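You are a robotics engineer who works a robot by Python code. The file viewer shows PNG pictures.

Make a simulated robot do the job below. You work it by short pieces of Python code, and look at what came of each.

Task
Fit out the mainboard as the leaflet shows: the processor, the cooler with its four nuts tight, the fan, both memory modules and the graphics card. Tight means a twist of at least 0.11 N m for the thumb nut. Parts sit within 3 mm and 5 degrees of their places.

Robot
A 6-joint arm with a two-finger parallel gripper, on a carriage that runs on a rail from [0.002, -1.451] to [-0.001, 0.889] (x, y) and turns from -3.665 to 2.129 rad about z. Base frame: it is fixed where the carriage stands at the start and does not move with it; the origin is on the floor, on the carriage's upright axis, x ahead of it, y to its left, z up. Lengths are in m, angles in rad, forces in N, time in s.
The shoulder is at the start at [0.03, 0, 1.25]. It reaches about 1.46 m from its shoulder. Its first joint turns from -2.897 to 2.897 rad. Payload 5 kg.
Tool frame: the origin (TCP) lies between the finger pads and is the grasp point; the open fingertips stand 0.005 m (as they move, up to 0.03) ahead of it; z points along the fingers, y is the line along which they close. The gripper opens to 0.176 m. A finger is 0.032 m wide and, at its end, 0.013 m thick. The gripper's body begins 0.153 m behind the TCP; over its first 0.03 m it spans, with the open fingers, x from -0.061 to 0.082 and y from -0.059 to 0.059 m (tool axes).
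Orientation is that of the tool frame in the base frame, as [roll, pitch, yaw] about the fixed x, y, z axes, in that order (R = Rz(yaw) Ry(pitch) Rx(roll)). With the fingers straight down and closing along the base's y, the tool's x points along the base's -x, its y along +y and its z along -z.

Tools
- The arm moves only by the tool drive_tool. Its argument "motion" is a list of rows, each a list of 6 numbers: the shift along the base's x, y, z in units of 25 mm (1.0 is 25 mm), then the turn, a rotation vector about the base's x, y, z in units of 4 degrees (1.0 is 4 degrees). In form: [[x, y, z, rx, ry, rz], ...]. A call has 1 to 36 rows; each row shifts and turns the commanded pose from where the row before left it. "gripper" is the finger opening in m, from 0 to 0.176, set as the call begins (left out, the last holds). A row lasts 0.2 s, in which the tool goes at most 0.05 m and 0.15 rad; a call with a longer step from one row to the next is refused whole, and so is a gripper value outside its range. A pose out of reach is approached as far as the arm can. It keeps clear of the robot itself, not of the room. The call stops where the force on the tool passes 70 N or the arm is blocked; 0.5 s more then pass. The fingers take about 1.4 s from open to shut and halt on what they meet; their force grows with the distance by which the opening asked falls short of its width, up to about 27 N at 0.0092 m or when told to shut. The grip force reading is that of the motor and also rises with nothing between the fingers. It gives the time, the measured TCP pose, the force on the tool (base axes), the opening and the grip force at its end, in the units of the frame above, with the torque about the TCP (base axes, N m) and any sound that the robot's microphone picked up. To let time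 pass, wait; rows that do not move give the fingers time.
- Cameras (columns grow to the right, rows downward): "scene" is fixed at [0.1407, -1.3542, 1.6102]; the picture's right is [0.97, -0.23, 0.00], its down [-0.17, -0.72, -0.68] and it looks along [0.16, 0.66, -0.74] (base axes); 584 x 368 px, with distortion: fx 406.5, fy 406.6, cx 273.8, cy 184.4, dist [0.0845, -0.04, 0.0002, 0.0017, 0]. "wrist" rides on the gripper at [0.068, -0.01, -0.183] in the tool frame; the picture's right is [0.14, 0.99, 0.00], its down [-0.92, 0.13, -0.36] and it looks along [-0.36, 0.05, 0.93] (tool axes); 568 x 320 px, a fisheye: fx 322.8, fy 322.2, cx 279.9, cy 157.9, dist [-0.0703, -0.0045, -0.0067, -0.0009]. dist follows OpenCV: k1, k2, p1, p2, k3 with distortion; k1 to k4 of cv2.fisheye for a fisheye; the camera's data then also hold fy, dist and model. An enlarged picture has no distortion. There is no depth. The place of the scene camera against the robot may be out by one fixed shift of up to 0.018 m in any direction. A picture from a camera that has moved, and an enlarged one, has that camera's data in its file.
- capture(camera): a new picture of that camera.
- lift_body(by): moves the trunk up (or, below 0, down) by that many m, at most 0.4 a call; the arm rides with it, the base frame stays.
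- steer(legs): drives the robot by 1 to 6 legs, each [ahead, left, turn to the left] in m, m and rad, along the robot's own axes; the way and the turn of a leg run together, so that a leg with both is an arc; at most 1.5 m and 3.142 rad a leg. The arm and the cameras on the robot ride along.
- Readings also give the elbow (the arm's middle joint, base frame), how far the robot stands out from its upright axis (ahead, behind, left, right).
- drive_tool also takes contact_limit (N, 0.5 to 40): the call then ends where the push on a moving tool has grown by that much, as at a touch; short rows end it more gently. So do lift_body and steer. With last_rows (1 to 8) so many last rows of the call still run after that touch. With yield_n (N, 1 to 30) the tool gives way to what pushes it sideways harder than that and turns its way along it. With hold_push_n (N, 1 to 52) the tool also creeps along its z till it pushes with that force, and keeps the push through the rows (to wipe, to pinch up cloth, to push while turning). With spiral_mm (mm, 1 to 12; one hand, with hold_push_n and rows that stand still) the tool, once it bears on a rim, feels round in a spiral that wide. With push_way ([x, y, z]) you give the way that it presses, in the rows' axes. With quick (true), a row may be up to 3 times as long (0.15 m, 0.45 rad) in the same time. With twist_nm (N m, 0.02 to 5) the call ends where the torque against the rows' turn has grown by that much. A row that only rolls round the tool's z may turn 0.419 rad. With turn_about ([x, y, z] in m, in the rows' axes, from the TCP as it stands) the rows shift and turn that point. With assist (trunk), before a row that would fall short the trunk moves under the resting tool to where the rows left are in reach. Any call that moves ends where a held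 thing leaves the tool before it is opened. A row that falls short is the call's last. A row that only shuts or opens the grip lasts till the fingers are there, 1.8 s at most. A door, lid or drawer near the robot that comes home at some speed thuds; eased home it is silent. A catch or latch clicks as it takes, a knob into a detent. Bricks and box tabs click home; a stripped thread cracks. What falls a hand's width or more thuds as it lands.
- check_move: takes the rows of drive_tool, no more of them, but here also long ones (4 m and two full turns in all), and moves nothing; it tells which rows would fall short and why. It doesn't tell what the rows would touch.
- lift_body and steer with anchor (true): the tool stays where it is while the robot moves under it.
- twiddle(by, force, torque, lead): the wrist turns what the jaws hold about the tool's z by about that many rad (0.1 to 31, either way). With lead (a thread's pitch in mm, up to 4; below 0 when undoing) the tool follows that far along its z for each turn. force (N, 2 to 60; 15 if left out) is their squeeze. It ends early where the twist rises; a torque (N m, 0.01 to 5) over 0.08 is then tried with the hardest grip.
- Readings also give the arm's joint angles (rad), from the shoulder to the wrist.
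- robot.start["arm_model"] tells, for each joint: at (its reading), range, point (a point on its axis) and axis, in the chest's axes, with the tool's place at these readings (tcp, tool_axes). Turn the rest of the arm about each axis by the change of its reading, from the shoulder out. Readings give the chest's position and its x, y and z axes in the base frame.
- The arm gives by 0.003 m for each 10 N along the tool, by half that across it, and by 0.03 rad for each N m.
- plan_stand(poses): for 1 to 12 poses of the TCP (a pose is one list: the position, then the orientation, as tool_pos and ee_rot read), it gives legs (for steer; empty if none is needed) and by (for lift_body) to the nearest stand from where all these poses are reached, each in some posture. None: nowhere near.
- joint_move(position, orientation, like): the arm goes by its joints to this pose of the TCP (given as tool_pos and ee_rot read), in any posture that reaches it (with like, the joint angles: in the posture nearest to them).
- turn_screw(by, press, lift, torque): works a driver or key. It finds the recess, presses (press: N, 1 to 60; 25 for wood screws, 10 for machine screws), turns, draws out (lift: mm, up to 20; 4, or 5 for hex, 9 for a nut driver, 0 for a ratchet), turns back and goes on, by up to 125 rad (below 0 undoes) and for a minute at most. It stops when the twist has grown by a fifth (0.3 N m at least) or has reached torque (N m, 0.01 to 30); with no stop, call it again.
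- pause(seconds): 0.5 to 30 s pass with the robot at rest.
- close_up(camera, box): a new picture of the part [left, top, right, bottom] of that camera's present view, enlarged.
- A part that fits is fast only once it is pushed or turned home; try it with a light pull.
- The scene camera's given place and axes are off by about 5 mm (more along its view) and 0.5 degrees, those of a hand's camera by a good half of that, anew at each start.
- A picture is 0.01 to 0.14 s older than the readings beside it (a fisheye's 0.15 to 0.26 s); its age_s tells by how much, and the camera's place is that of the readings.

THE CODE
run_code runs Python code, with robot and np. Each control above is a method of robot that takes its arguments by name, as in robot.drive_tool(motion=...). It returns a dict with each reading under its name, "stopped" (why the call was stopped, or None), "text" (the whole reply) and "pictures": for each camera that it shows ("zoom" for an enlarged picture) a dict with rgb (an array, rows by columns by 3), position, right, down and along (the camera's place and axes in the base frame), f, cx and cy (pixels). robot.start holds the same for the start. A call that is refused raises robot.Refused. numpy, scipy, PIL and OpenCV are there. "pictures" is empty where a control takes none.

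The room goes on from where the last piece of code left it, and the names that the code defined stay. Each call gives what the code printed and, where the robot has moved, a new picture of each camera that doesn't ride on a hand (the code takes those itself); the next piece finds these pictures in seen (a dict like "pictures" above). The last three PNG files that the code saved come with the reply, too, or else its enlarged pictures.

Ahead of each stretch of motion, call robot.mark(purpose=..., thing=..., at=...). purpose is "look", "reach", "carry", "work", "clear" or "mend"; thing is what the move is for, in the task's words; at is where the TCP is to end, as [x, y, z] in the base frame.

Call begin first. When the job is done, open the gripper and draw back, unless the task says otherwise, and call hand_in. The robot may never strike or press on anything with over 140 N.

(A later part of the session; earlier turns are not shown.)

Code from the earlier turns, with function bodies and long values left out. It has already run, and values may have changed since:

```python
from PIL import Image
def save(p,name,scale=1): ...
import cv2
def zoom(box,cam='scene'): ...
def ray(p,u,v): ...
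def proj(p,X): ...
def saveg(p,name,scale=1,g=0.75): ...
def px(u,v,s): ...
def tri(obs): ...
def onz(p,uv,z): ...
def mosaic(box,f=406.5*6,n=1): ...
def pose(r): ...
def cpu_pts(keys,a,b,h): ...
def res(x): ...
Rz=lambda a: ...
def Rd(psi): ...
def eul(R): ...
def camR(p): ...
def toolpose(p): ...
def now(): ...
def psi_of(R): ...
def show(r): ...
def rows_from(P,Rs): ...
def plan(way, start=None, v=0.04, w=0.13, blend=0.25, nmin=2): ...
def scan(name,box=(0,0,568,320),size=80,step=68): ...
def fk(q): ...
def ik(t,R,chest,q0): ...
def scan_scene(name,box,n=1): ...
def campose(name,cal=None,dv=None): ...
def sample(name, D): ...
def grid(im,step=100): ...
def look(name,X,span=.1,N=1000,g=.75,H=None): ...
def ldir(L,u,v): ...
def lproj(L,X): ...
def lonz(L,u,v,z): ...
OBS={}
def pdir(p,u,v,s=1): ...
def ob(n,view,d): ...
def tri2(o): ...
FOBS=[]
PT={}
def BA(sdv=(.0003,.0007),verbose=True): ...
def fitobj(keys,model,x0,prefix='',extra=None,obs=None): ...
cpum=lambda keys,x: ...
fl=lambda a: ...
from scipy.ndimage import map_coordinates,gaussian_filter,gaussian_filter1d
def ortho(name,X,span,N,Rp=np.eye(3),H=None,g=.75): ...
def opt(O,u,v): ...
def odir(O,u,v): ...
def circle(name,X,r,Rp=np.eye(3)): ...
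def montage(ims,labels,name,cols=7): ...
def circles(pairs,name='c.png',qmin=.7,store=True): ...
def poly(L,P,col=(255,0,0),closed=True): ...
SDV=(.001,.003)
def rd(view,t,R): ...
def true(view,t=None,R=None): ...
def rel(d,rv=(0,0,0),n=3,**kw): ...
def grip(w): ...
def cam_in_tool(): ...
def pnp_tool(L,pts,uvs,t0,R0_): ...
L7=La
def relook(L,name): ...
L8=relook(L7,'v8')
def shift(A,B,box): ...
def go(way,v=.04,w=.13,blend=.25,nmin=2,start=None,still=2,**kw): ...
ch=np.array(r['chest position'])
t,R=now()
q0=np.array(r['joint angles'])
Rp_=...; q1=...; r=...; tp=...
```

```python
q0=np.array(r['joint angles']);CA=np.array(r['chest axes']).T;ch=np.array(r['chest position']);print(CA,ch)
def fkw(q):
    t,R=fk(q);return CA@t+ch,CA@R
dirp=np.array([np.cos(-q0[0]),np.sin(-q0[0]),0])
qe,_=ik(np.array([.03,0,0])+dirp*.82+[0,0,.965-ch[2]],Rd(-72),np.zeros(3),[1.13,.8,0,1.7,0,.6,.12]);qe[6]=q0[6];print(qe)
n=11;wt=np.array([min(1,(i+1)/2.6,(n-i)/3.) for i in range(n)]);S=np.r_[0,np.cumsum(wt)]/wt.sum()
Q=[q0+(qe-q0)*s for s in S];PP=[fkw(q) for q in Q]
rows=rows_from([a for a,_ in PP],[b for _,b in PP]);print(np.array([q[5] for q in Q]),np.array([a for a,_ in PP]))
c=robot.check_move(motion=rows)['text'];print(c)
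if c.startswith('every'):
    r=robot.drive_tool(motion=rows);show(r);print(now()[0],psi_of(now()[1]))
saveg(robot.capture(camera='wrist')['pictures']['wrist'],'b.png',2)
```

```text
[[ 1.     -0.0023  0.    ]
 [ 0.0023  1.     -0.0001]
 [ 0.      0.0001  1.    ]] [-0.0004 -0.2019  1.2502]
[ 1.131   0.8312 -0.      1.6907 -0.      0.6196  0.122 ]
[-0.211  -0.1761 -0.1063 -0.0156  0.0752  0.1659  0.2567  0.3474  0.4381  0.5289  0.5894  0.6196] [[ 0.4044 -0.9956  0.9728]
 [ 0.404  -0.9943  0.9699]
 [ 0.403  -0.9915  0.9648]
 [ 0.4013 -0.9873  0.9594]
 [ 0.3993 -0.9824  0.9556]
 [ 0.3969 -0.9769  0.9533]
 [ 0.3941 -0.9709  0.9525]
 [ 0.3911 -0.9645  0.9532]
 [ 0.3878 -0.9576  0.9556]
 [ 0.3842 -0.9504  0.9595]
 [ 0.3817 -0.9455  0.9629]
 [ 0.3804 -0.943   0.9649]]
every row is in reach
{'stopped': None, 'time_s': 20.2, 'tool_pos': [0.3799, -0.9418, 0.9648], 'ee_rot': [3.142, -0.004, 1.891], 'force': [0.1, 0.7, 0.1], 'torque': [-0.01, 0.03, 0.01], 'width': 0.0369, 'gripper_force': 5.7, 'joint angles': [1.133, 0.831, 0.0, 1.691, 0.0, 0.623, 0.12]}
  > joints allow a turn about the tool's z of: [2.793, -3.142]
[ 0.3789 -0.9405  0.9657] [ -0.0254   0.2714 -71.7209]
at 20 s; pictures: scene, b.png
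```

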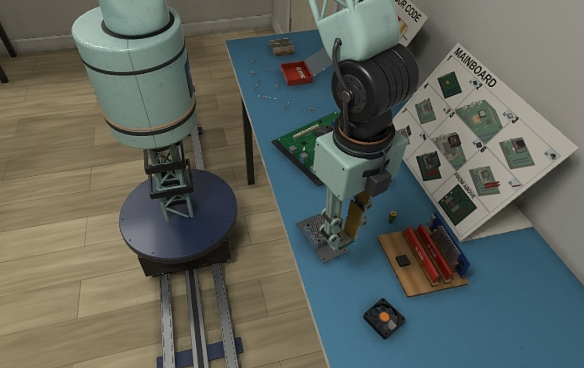

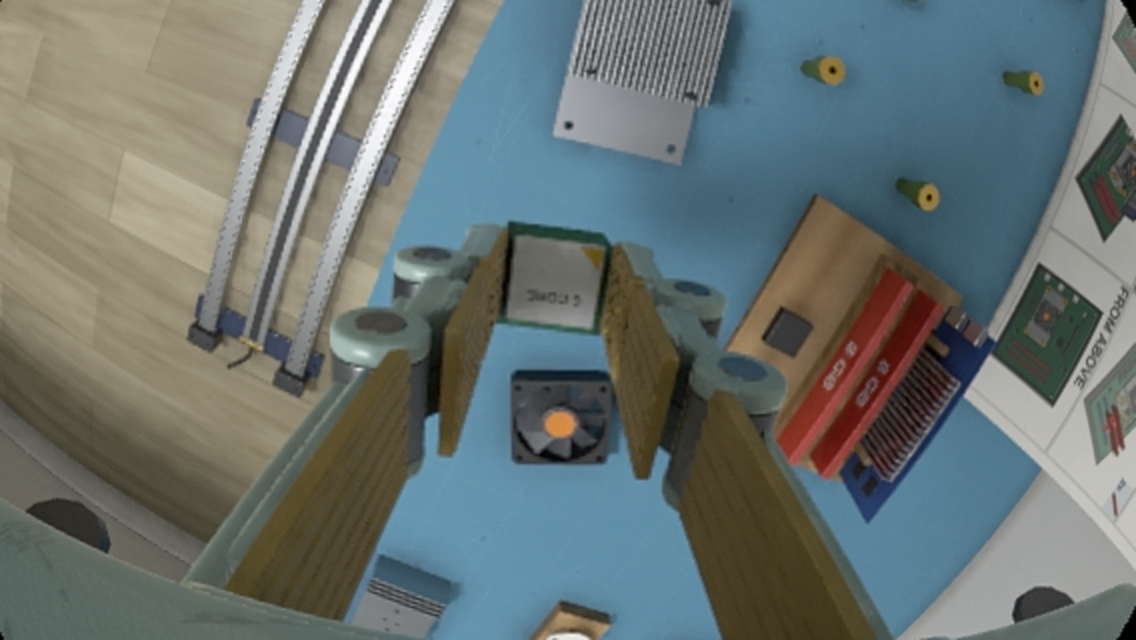

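```python
r=robot.lift_body(by=-.19,anchor=True);show(r);print(r['chest position'],r['trunk travel left (down, up)'])
r=robot.pause(seconds=.5)
scan('v11',(200,0,568,290))
t,R=now();print(t,psi_of(R))
tp=np.array([.487,-.561,.955])
way=[((t+tp)/2,Rd(20)),(tp,Rd(112))]
c=robot.check_move(motion=plan(way))['text'];print(c)
if c.startswith('every') and r['width']>.036:
    r=go(way)
    scan('v12',(0,0,568,290));scan_scene('s12',[262,100,400,200])
    L11=relook(L7,'v12');print(shift(L8,L11,(490,670,820,800)))
    La=look('v12',[.49,-.55,.82],.3,1500);save(La,'a.png')
saveg(robot.capture(camera='wrist')['pictures']['wrist'],'b.png',2)
```

```text
{'stopped': None, 'time_s': 23.6, 'tool_pos': [0.3798, -0.9413, 0.966], 'ee_rot': [3.142, -0.002, 1.891], 'force': [0.2, -0.2, -0.1], 'torque': [0.0, 0.0, -0.04], 'width': 0.0369, 'gripper_force': 5.9, 'joint angles': [1.133, 0.639, 0.0, 1.602, 0.0, 0.902, 0.12]}
[0.0003, -0.2016, 1.0604] [-0.027, 0.323]
[ 0.3809 -0.9427  0.9653] [ -0.0144   0.2545 -71.8418]
every row is in reach
{'stopped': None, 'time_s': 30.0, 'tool_pos': [0.4853, -0.5613, 0.9546], 'ee_rot': [3.141, 0.008, -1.191], 'force': [-0.1, -0.7, -1.0], 'torque': [0.02, 0.0, -0.01], 'width': 0.0369, 'gripper_force': 6.2, 'joint angles': [0.674, 0.372, 0.0, 2.166, 0.005, 0.613, -2.627]}
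  > mean force: [0.47, 0.35, -0.38]
  > joints allow a turn about the tool's z of: [5.585, -0.349]
  at [ 0.4851 -0.5625  0.9554] [  0.0639  -0.4386 111.7652] err mm [-1.9228 -1.4901  0.4359] deg [ 0.3832  0.2228 -0.2346]
(array([-0.0751, -0.0905], dtype=float32), 0.94074081968289)
at 30 s; pictures: scene, a.png, b.png
```

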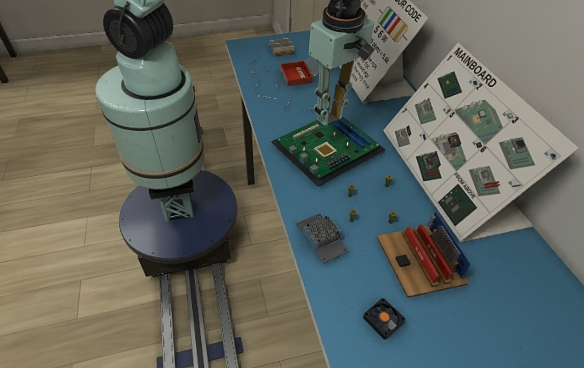

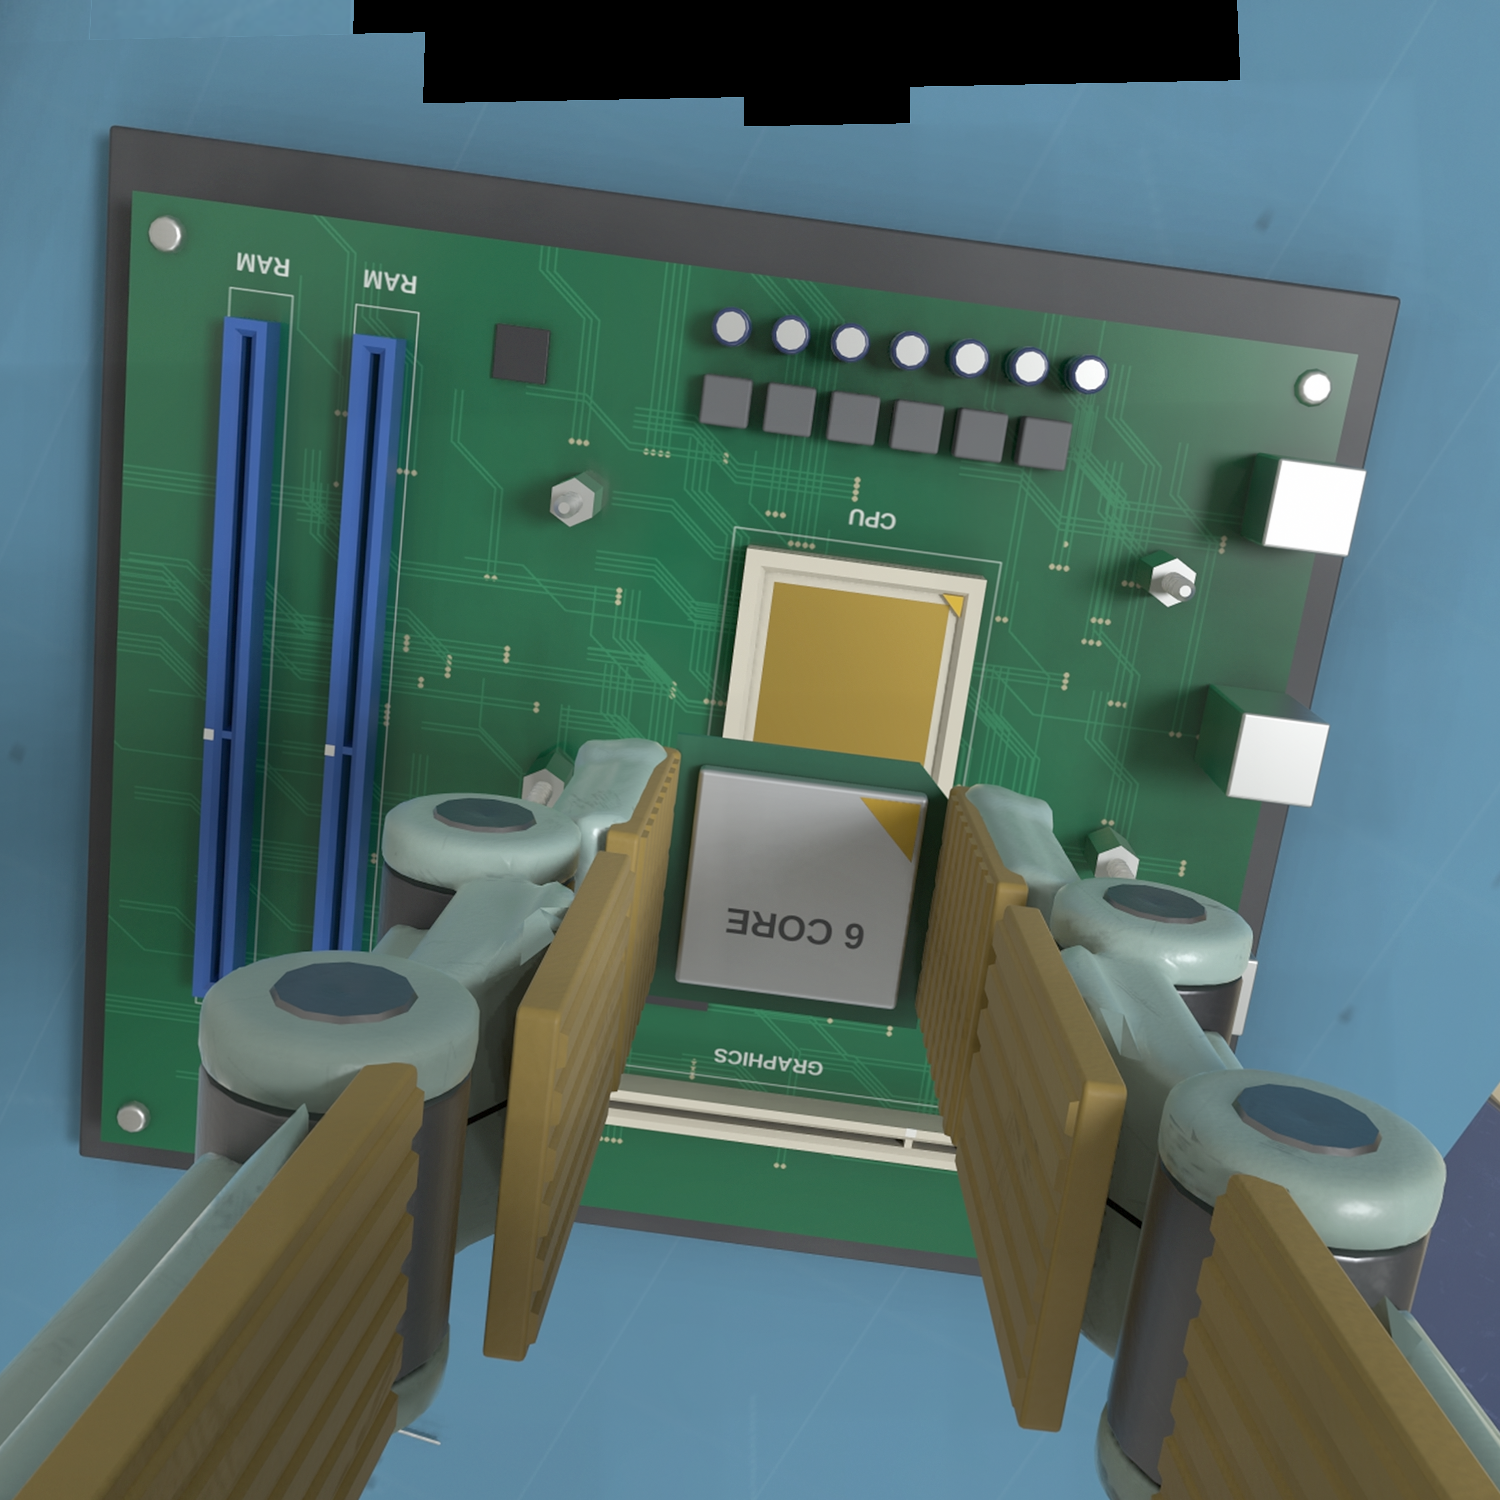

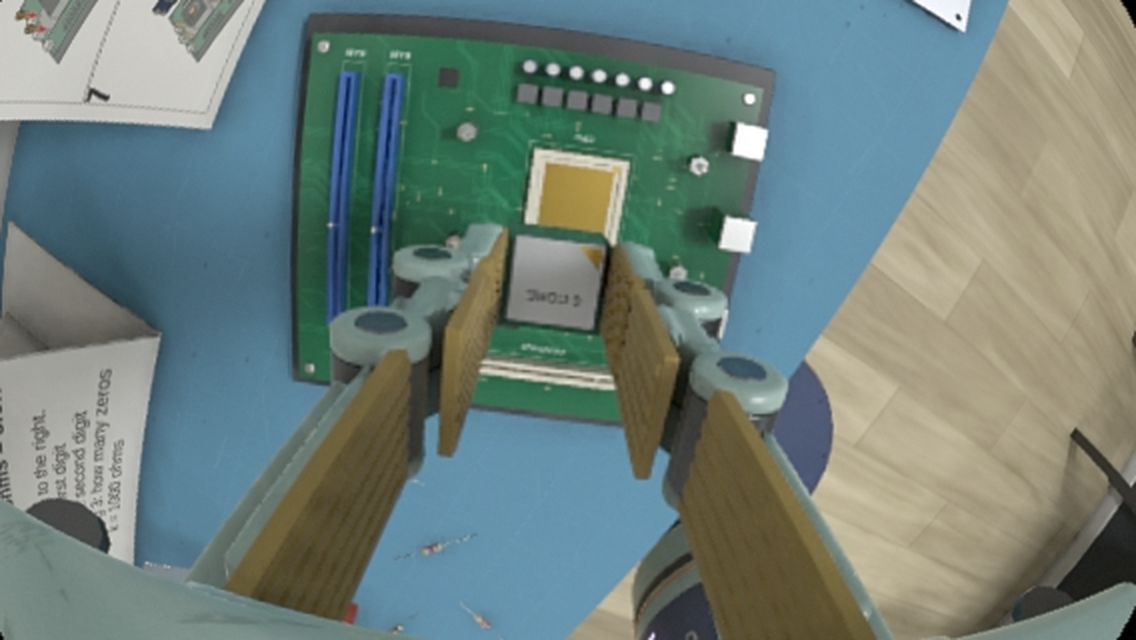

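```python
for n,uv in {'scr0':(1315,387),'scr1':(163,234),'scr2':(131,1118),'key0':(208,734),'key1':(329,750)}.items(): ob(n,'v12',ldir(La,*uv))
for k in list(OBS):
    if k.startswith('cpu_'): OBS[k].pop('v4',None)
for k in('hub','fh2'): OBS[k].pop('v4',None)
FOBS[:]=[f for f in FOBS if f[1]!='v4' and not(f[0]=='s3') and not (f[0]=='v3' and f[3]==-1 and f[4]==-1)]
BA(sdv=SDV,verbose=False)
def match(n,ref,view,span=.009,search=.003,Rp=np.eye(3),X=None,res=.0001):
    X=PT[n] if X is None else X
    t,R=campose(ref);d=R@OBS[n][ref];X0=t+d*((X-t)@Rp[:,2])/(d@Rp[:,2])
    N=int(span/res/2)*2;M=N+int(search/res)*2
    A=ortho(ref,X0,N*res,N,Rp);B=ortho(view,X0,M*res,M,Rp)
    pre=lambda O:(lambda g:(gaussian_filter(g,2.5)-gaussian_filter(g,15)).astype(np.float32))(O['raw'][...,0])
    a=pre(ortho(ref,X0,M*res,M,Rp))[(M-N)//2:(M+N)//2,(M-N)//2:(M+N)//2]
    C=cv2.matchTemplate(pre(B),a,cv2.TM_CCOEFF_NORMED);j,i=np.unravel_index(C.argmax(),C.shape)
    if not(0<i<C.shape[1]-1 and 0<j<C.shape[0]-1): return None,0
    di=.5*(C[j,i-1]-C[j,i+1])/(C[j,i-1]-2*C[j,i]+C[j,i+1]);dj=.5*(C[j-1,i]-C[j+1,i])/(C[j-1,i]-2*C[j,i]+C[j+1,i])
    return odir(B,i+di+N/2,j+dj+N/2),float(C[j,i])
seeds=[(262,265),(390,281),(579,441),(657,453),(726,458),(775,514),(857,489),(872,519),(490,577),(618,596),(507,654),(448,666),(421,682),(407,643),(536,707),(673,690),(1058,567),(1066,544),(1100,621),(1091,642),(1001,619),(1065,681),(1117,704),(1175,734),(1222,544),(1183,868),(740,1058),(795,1066),(692,1069),(779,1165),(889,1031),(735,528),(1001,563),(293,296),(419,313)]
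VIA=[]
for i,uv in enumerate(seeds):
    n='_via%d'%i;OBS[n]={'v12':ldir(La,*uv)};PT[n]=lonz(La,*uv,.8195);VIA.append(n);cc=[]
    for v in('v1','s0'):
        d,c=match(n,'v12',v);cc.append(round(c,2))
        if c>.8: ob(n,v,d)
    print(n,cc,end='; ')
circles([(n,'v11') for n in 'ch2 ch3 fh0 fh1 fh2 hub nut1 nut2 nut3'.split()])
BA(sdv=SDV,verbose=False)
print(np.array([PT[n][2] for n in VIA if len(OBS[n])>1]))
```

```text
wrist [1.7463 0.8878 2.8741] [-0.2502 -0.3838 -0.1196] scene [ -6.5925 -14.5205  -3.7483] [-0.0734 -0.4887  0.0297] tip {'176': np.float64(4.91), '36': np.float64(28.67), '44': np.float64(29.29)}
  v1 18 rms 1.33 [-0.55  0.37 -1.01] [ 0.062  0.096 -0.048]
  s0 25 rms 6.37  
  v12 5 rms 21.83 [ 0.95 -0.45  0.05] [0.156 0.153 0.016]
  v0 3 rms 0.14 [-1.71 -2.15 -3.55] [-0.257 -0.169  0.082]
  v2 12 rms 0.28 [-0.42  0.44  0.73] [-0.013  0.115  0.261]
  s3 2 rms 0.21  
  v3 8 rms 0.28 [ 0.26 -0.02  0.65] [-0.099 -0.097 -0.137]
  s4 1 rms 0.07  
  s2 1 rms 0.30  
  finger res mm [0.12 0.15 0.11 0.04 0.27 0.03 0.26 0.2  0.24 0.24 0.2  0.26 0.2  0.22 0.31 0.13 0.19 0.11]
_via0 [0.97, 0.93]; _via1 [0.97, 0.93]; _via2 [0.99, 0.95]; _via3 [0.98, 0.87]; _via4 [0.82, 0.6]; _via5 [0.99, 0.94]; _via6 [1.0, 0.95]; _via7 [0.99, 0.94]; _via8 [0.98, 0]; _via9 [0.99, 0.97]; _via10 [0.99, 0.96]; _via11 [0.98, 0.96]; _via12 [0.97, 0.95]; _via13 [0.96, 0.92]; _via14 [0.98, 0.96]; _via15 [0.76, 0.64]; _via16 [0.99, 0.95]; _via17 [0.99, 0.94]; _via18 [0.49, 0]; _via19 [0.9, 0.18]; _via20 [0.6, 0.67]; _via21 [0.99, 0.86]; _via22 [0.96, 0.95]; _via23 [0.43, 0.27]; _via24 [0.19, 0]; _via25 [0.88, 0.81]; _via26 [0.98, 0.89]; _via27 [0.98, 0.92]; _via28 [0.98, 0.91]; _via29 [0, 0]; _via30 [0.78, 0.79]; _via31 [0.66, 0.66]; _via32 [0.88, 0.84]; _via33 [0.96, 0.92]; _via34 [0.97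, 0.91]; wrist [1.0397 1.2871 2.6455] [-0.1461 -0.1803 -0.0999] scene [ -3.6627 -15.5051  -4.5978] [ 0.0668 -0.2553 -0.0471] tip {'176': np.float64(4.9), '36': np.float64(28.81), '44': np.float64(29.36)}
  v1 45 rms 1.13 [ 0.17  0.06 -0.91] [ 0.118  0.071 -0.101]
  s0 49 rms 4.70  
  v12 32 rms 8.66 [ 0.67 -0.05 -0.12] [0.09  0.014 0.016]
  v11 7 rms 0.13 [-0.6  -0.18  0.15] [-0.029 -0.009  0.065]
  v0 3 rms 0.07 [-0.08 -1.26 -1.84] [-0.118 -0.189 -0.023]
  v2 12 rms 0.27 [-0.33  0.35  0.68] [-0.014  0.14   0.26 ]
  s3 2 rms 0.16  
  v3 8 rms 0.29 [0.12 0.07 0.44] [-0.11  -0.081 -0.139]
  s4 1 rms 0.14  
  s2 1 rms 0.24  
  finger res mm [0.17 0.13 0.04 0.08 0.28 0.01 0.24 0.16 0.18 0.35 0.17 0.28 0.21 0.2  0.36 0.14 0.19 0.12]
[0.8218 0.8217 0.8214 0.8214 0.8213 0.8213 0.8211 0.8211 0.8214 0.8213 0.8214 0.8214 0.8215 0.8215 0.8213 0.8211 0.821  0.821  0.821  0.8209 0.8209 0.821
 0.8209 0.821  0.8211 0.8217 0.8216]
at 30 s; pictures: c.png
```

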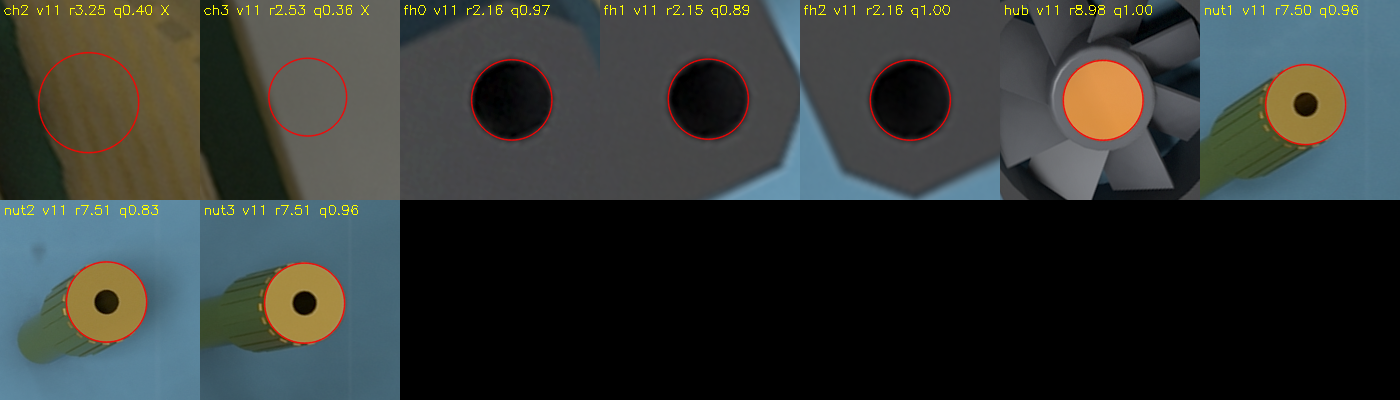

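```python
a,b=OBS['key0']['v12'],OBS['key1']['v12'];OBS['key0']['v12']=b;OBS['key1']['v12']=a
for k in range(4): OBS.pop('scr%d'%k)
BA(sdv=SDV,verbose=False)
print(np.array([PT[n][2] for n in VIA if len(OBS[n])>1]))
scan_scene('s12',[262,100,480,345])
A=look('s0',[.48,-.88,.81],.45,900);B=look('s12',[.48,-.88,.81],.45,900)
montage([A['rgb'],B['rgb']],['start','now'],'a.png')
Rb=Rz(21.8)
Oa=ortho('v12',[.487,-.561,.826],.07,700,Rb);Ob=ortho('v1',[.487,-.561,.826],.07,700,Rb);Oc=ortho('s12',[.487,-.561,.826],.07,700,Rb)
montage([grid(o['rgb']) for o in(Oa,Ob,Oc)],['','',''],'b.png')
```

```text
wrist [0.7215 1.5209 2.5289] [-0.0893 -0.0886 -0.0829] scene [ -2.6779 -15.878   -5.1595] [ 0.1235 -0.1737 -0.0743] tip {'176': np.float64(4.89), '36': np.float64(28.86), '44': np.float64(29.43)}
  v1 41 rms 0.30 [ 0.42 -0.1  -0.85] [ 0.142  0.068 -0.107]
  s0 45 rms 0.33  
  v12 29 rms 0.09 [ 0.5   0.21 -0.04] [ 0.05  -0.047 -0.002]
  v11 7 rms 0.13 [-0.51 -0.28  0.08] [-0.048  0.001  0.058]
  v0 3 rms 0.06 [ 0.49 -0.99 -1.37] [-0.056 -0.214 -0.051]
  v2 12 rms 0.27 [-0.39  0.3   0.66] [-0.018  0.144  0.272]
  s3 2 rms 0.15  
  v3 8 rms 0.29 [-0.05  0.09  0.35] [-0.118 -0.076 -0.132]
  s4 1 rms 0.15  
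  s2 1 rms 0.19  
  finger res mm [0.19 0.13 0.04 0.11 0.28 0.03 0.24 0.14 0.15 0.31 0.18 0.28 0.21 0.21 0.36 0.13 0.18 0.13]
[0.8213 0.8213 0.8212 0.8212 0.8211 0.8212 0.821  0.8211 0.8211 0.8211 0.8212 0.8212 0.8213 0.8213 0.8211 0.8211 0.821  0.821  0.821  0.8209 0.8209 0.821
 0.821  0.821  0.821  0.8213 0.8213]
at 30 s; pictures: a.png
```

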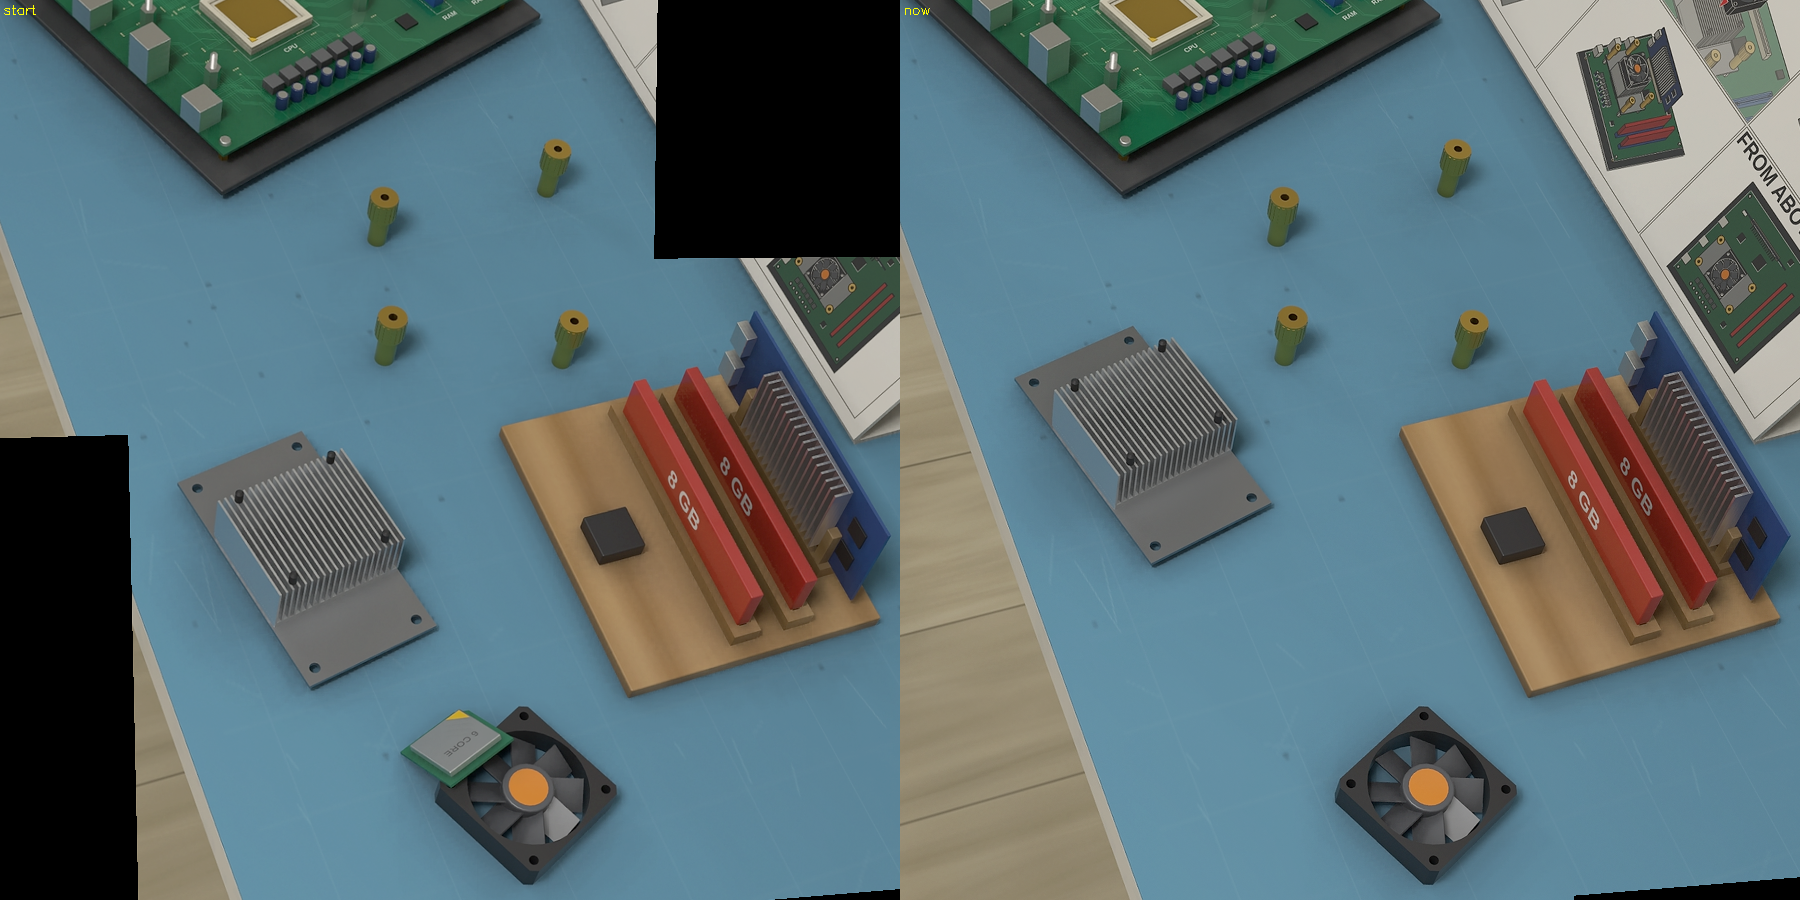

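```python
Oa=ortho('v12',[.487,-.561,.826],.06,600,Rb);Ob=ortho('v1',[.487,-.561,.826],.06,600,Rb);Oc=ortho('s12',[.487,-.561,.826],.06,600,Rb)
montage([grid(o['rgb']) for o in(Oa,Ob,Oc)],['','',''],'d.png')
OB=ortho('v12',np.array([.487,-.561,.8211])+Rb@[.02,.015,0],.26,1560,Rb,H=1320);Image.fromarray(grid(OB['rgb'])).save('e.png')
```

```text
at 30 s; pictures: d.png, e.png
```

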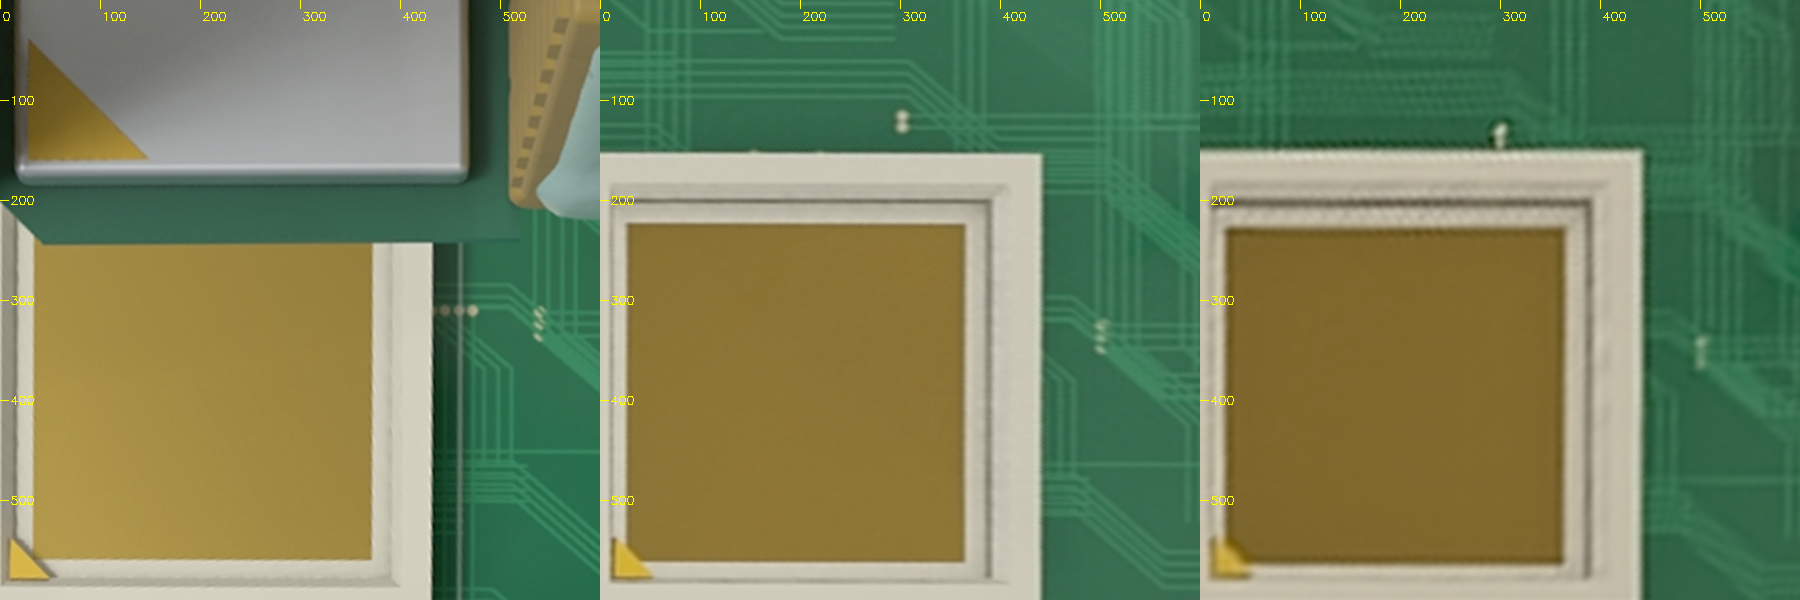

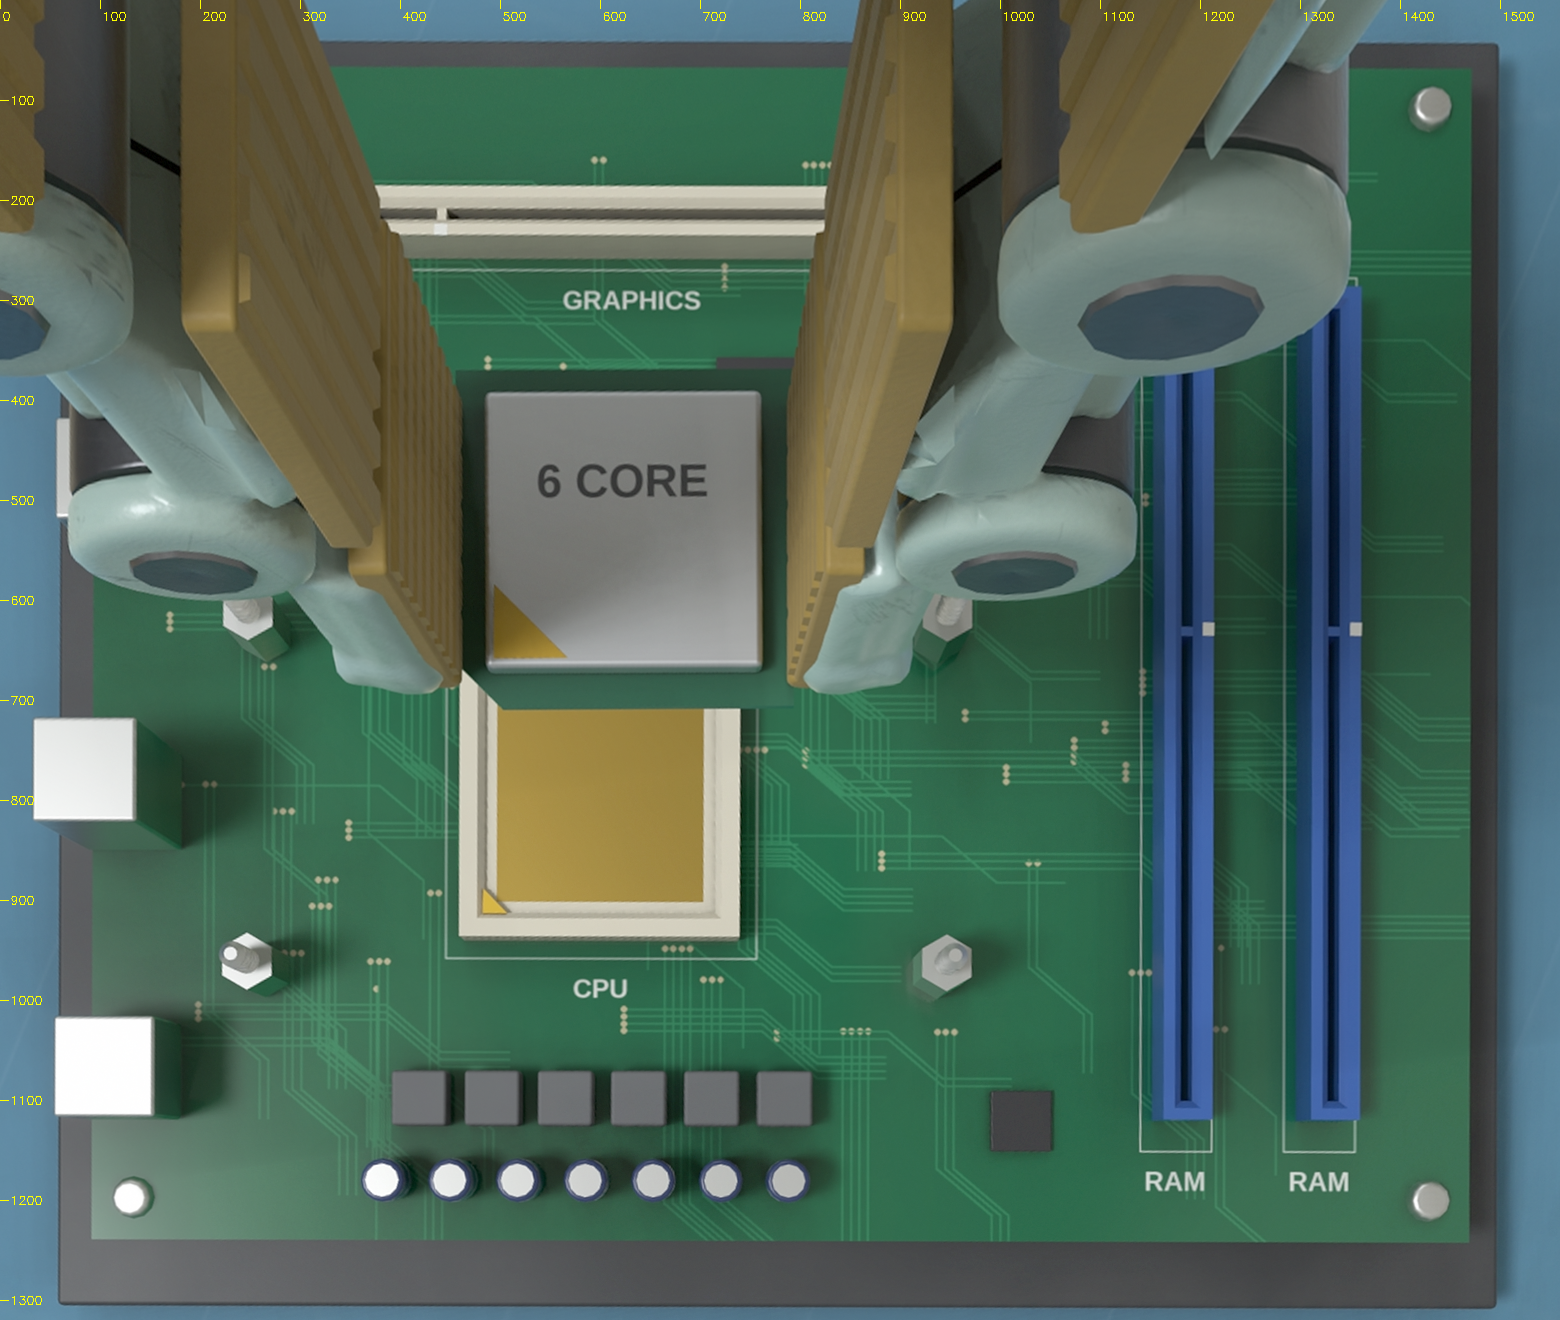

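```python
X,e=tri2({'v12':odir(Oa,372,559.5),'v1':odir(Ob,365,561.5),'s12':odir(Oc,364,564)});print(X,e)
Rb=Rz(21.68)
zf=X[2]
O2=ortho('v12',X+Rb@[-.017,.017,0],.06,600,Rb)
def edge(O,axis,pos,rng,w=6):
    # sub-pixel place of an edge near pos; axis 0: an upright edge (x), 1: a level edge (y)
    im=O['raw'] if axis==0 else O['raw'].transpose(1,0,2)
    pr=im[rng[0]:rng[1]].mean(0);g=np.linalg.norm(gaussian_filter1d(pr,1,axis=0,order=1),axis=1)
    p=int(round(pos));i=p-w+g[p-w:p+w+1].argmax();return i+.5*(g[i-1]-g[i+1])/(g[i-1]-2*g[i]+g[i+1])
l,r_,b=edge(O2,0,130,(200,420)),edge(O2,0,470,(200,420)),edge(O2,1,470,(200,420));print(l,r_,b,r_-l)
SO=opt(O2,(l+r_)/2,b-(r_-l)/2);SO[2]=.8211;print(SO)
BW=lambda x,y,z:SO+Rb@np.array([x,y,z])*1e-3
WB=lambda X:(np.array(X)-SO)@Rb*1e3
print('floor',WB(X),'keys',WB(PT['key0']),WB(PT['key1']))
ims=[];lab=[]
for z in(3.0,5.5):
  for v in('v12','v1','s12'):
    O=ortho(v,BW(0,0,z),.06,600,Rb);ims.append(grid(O['rgb']));lab.append('%s z%.1f'%(v,z))
montage(ims,lab,'a.png',3)
ims=[];lab=[];LS={}
for v in('v12','v1','s12'):
  for i,(x,y) in enumerate([(-56,-28),(56,-28),(56,28),(-56,28)]):
    Lx=look(v,BW(x,y,14),.032,400);LS[v,i]=Lx;ims.append(grid(Lx['rgb']));lab.append('')
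montage(ims,lab,'b.png',4)
```

```text
[ 0.5032 -0.5823  0.8251] [0.0359 0.0114 0.0944]
129.75780655443668 469.6436121761799 470.6251762509346 339.8858056217432
[ 0.4812 -0.5728  0.8211]
floor [ 17.0299 -16.9318   4.0186] keys [99.032  26.9664  7.9552] [122.8942  26.9247   8.1895]
at 30 s; pictures: a.png, b.png
```

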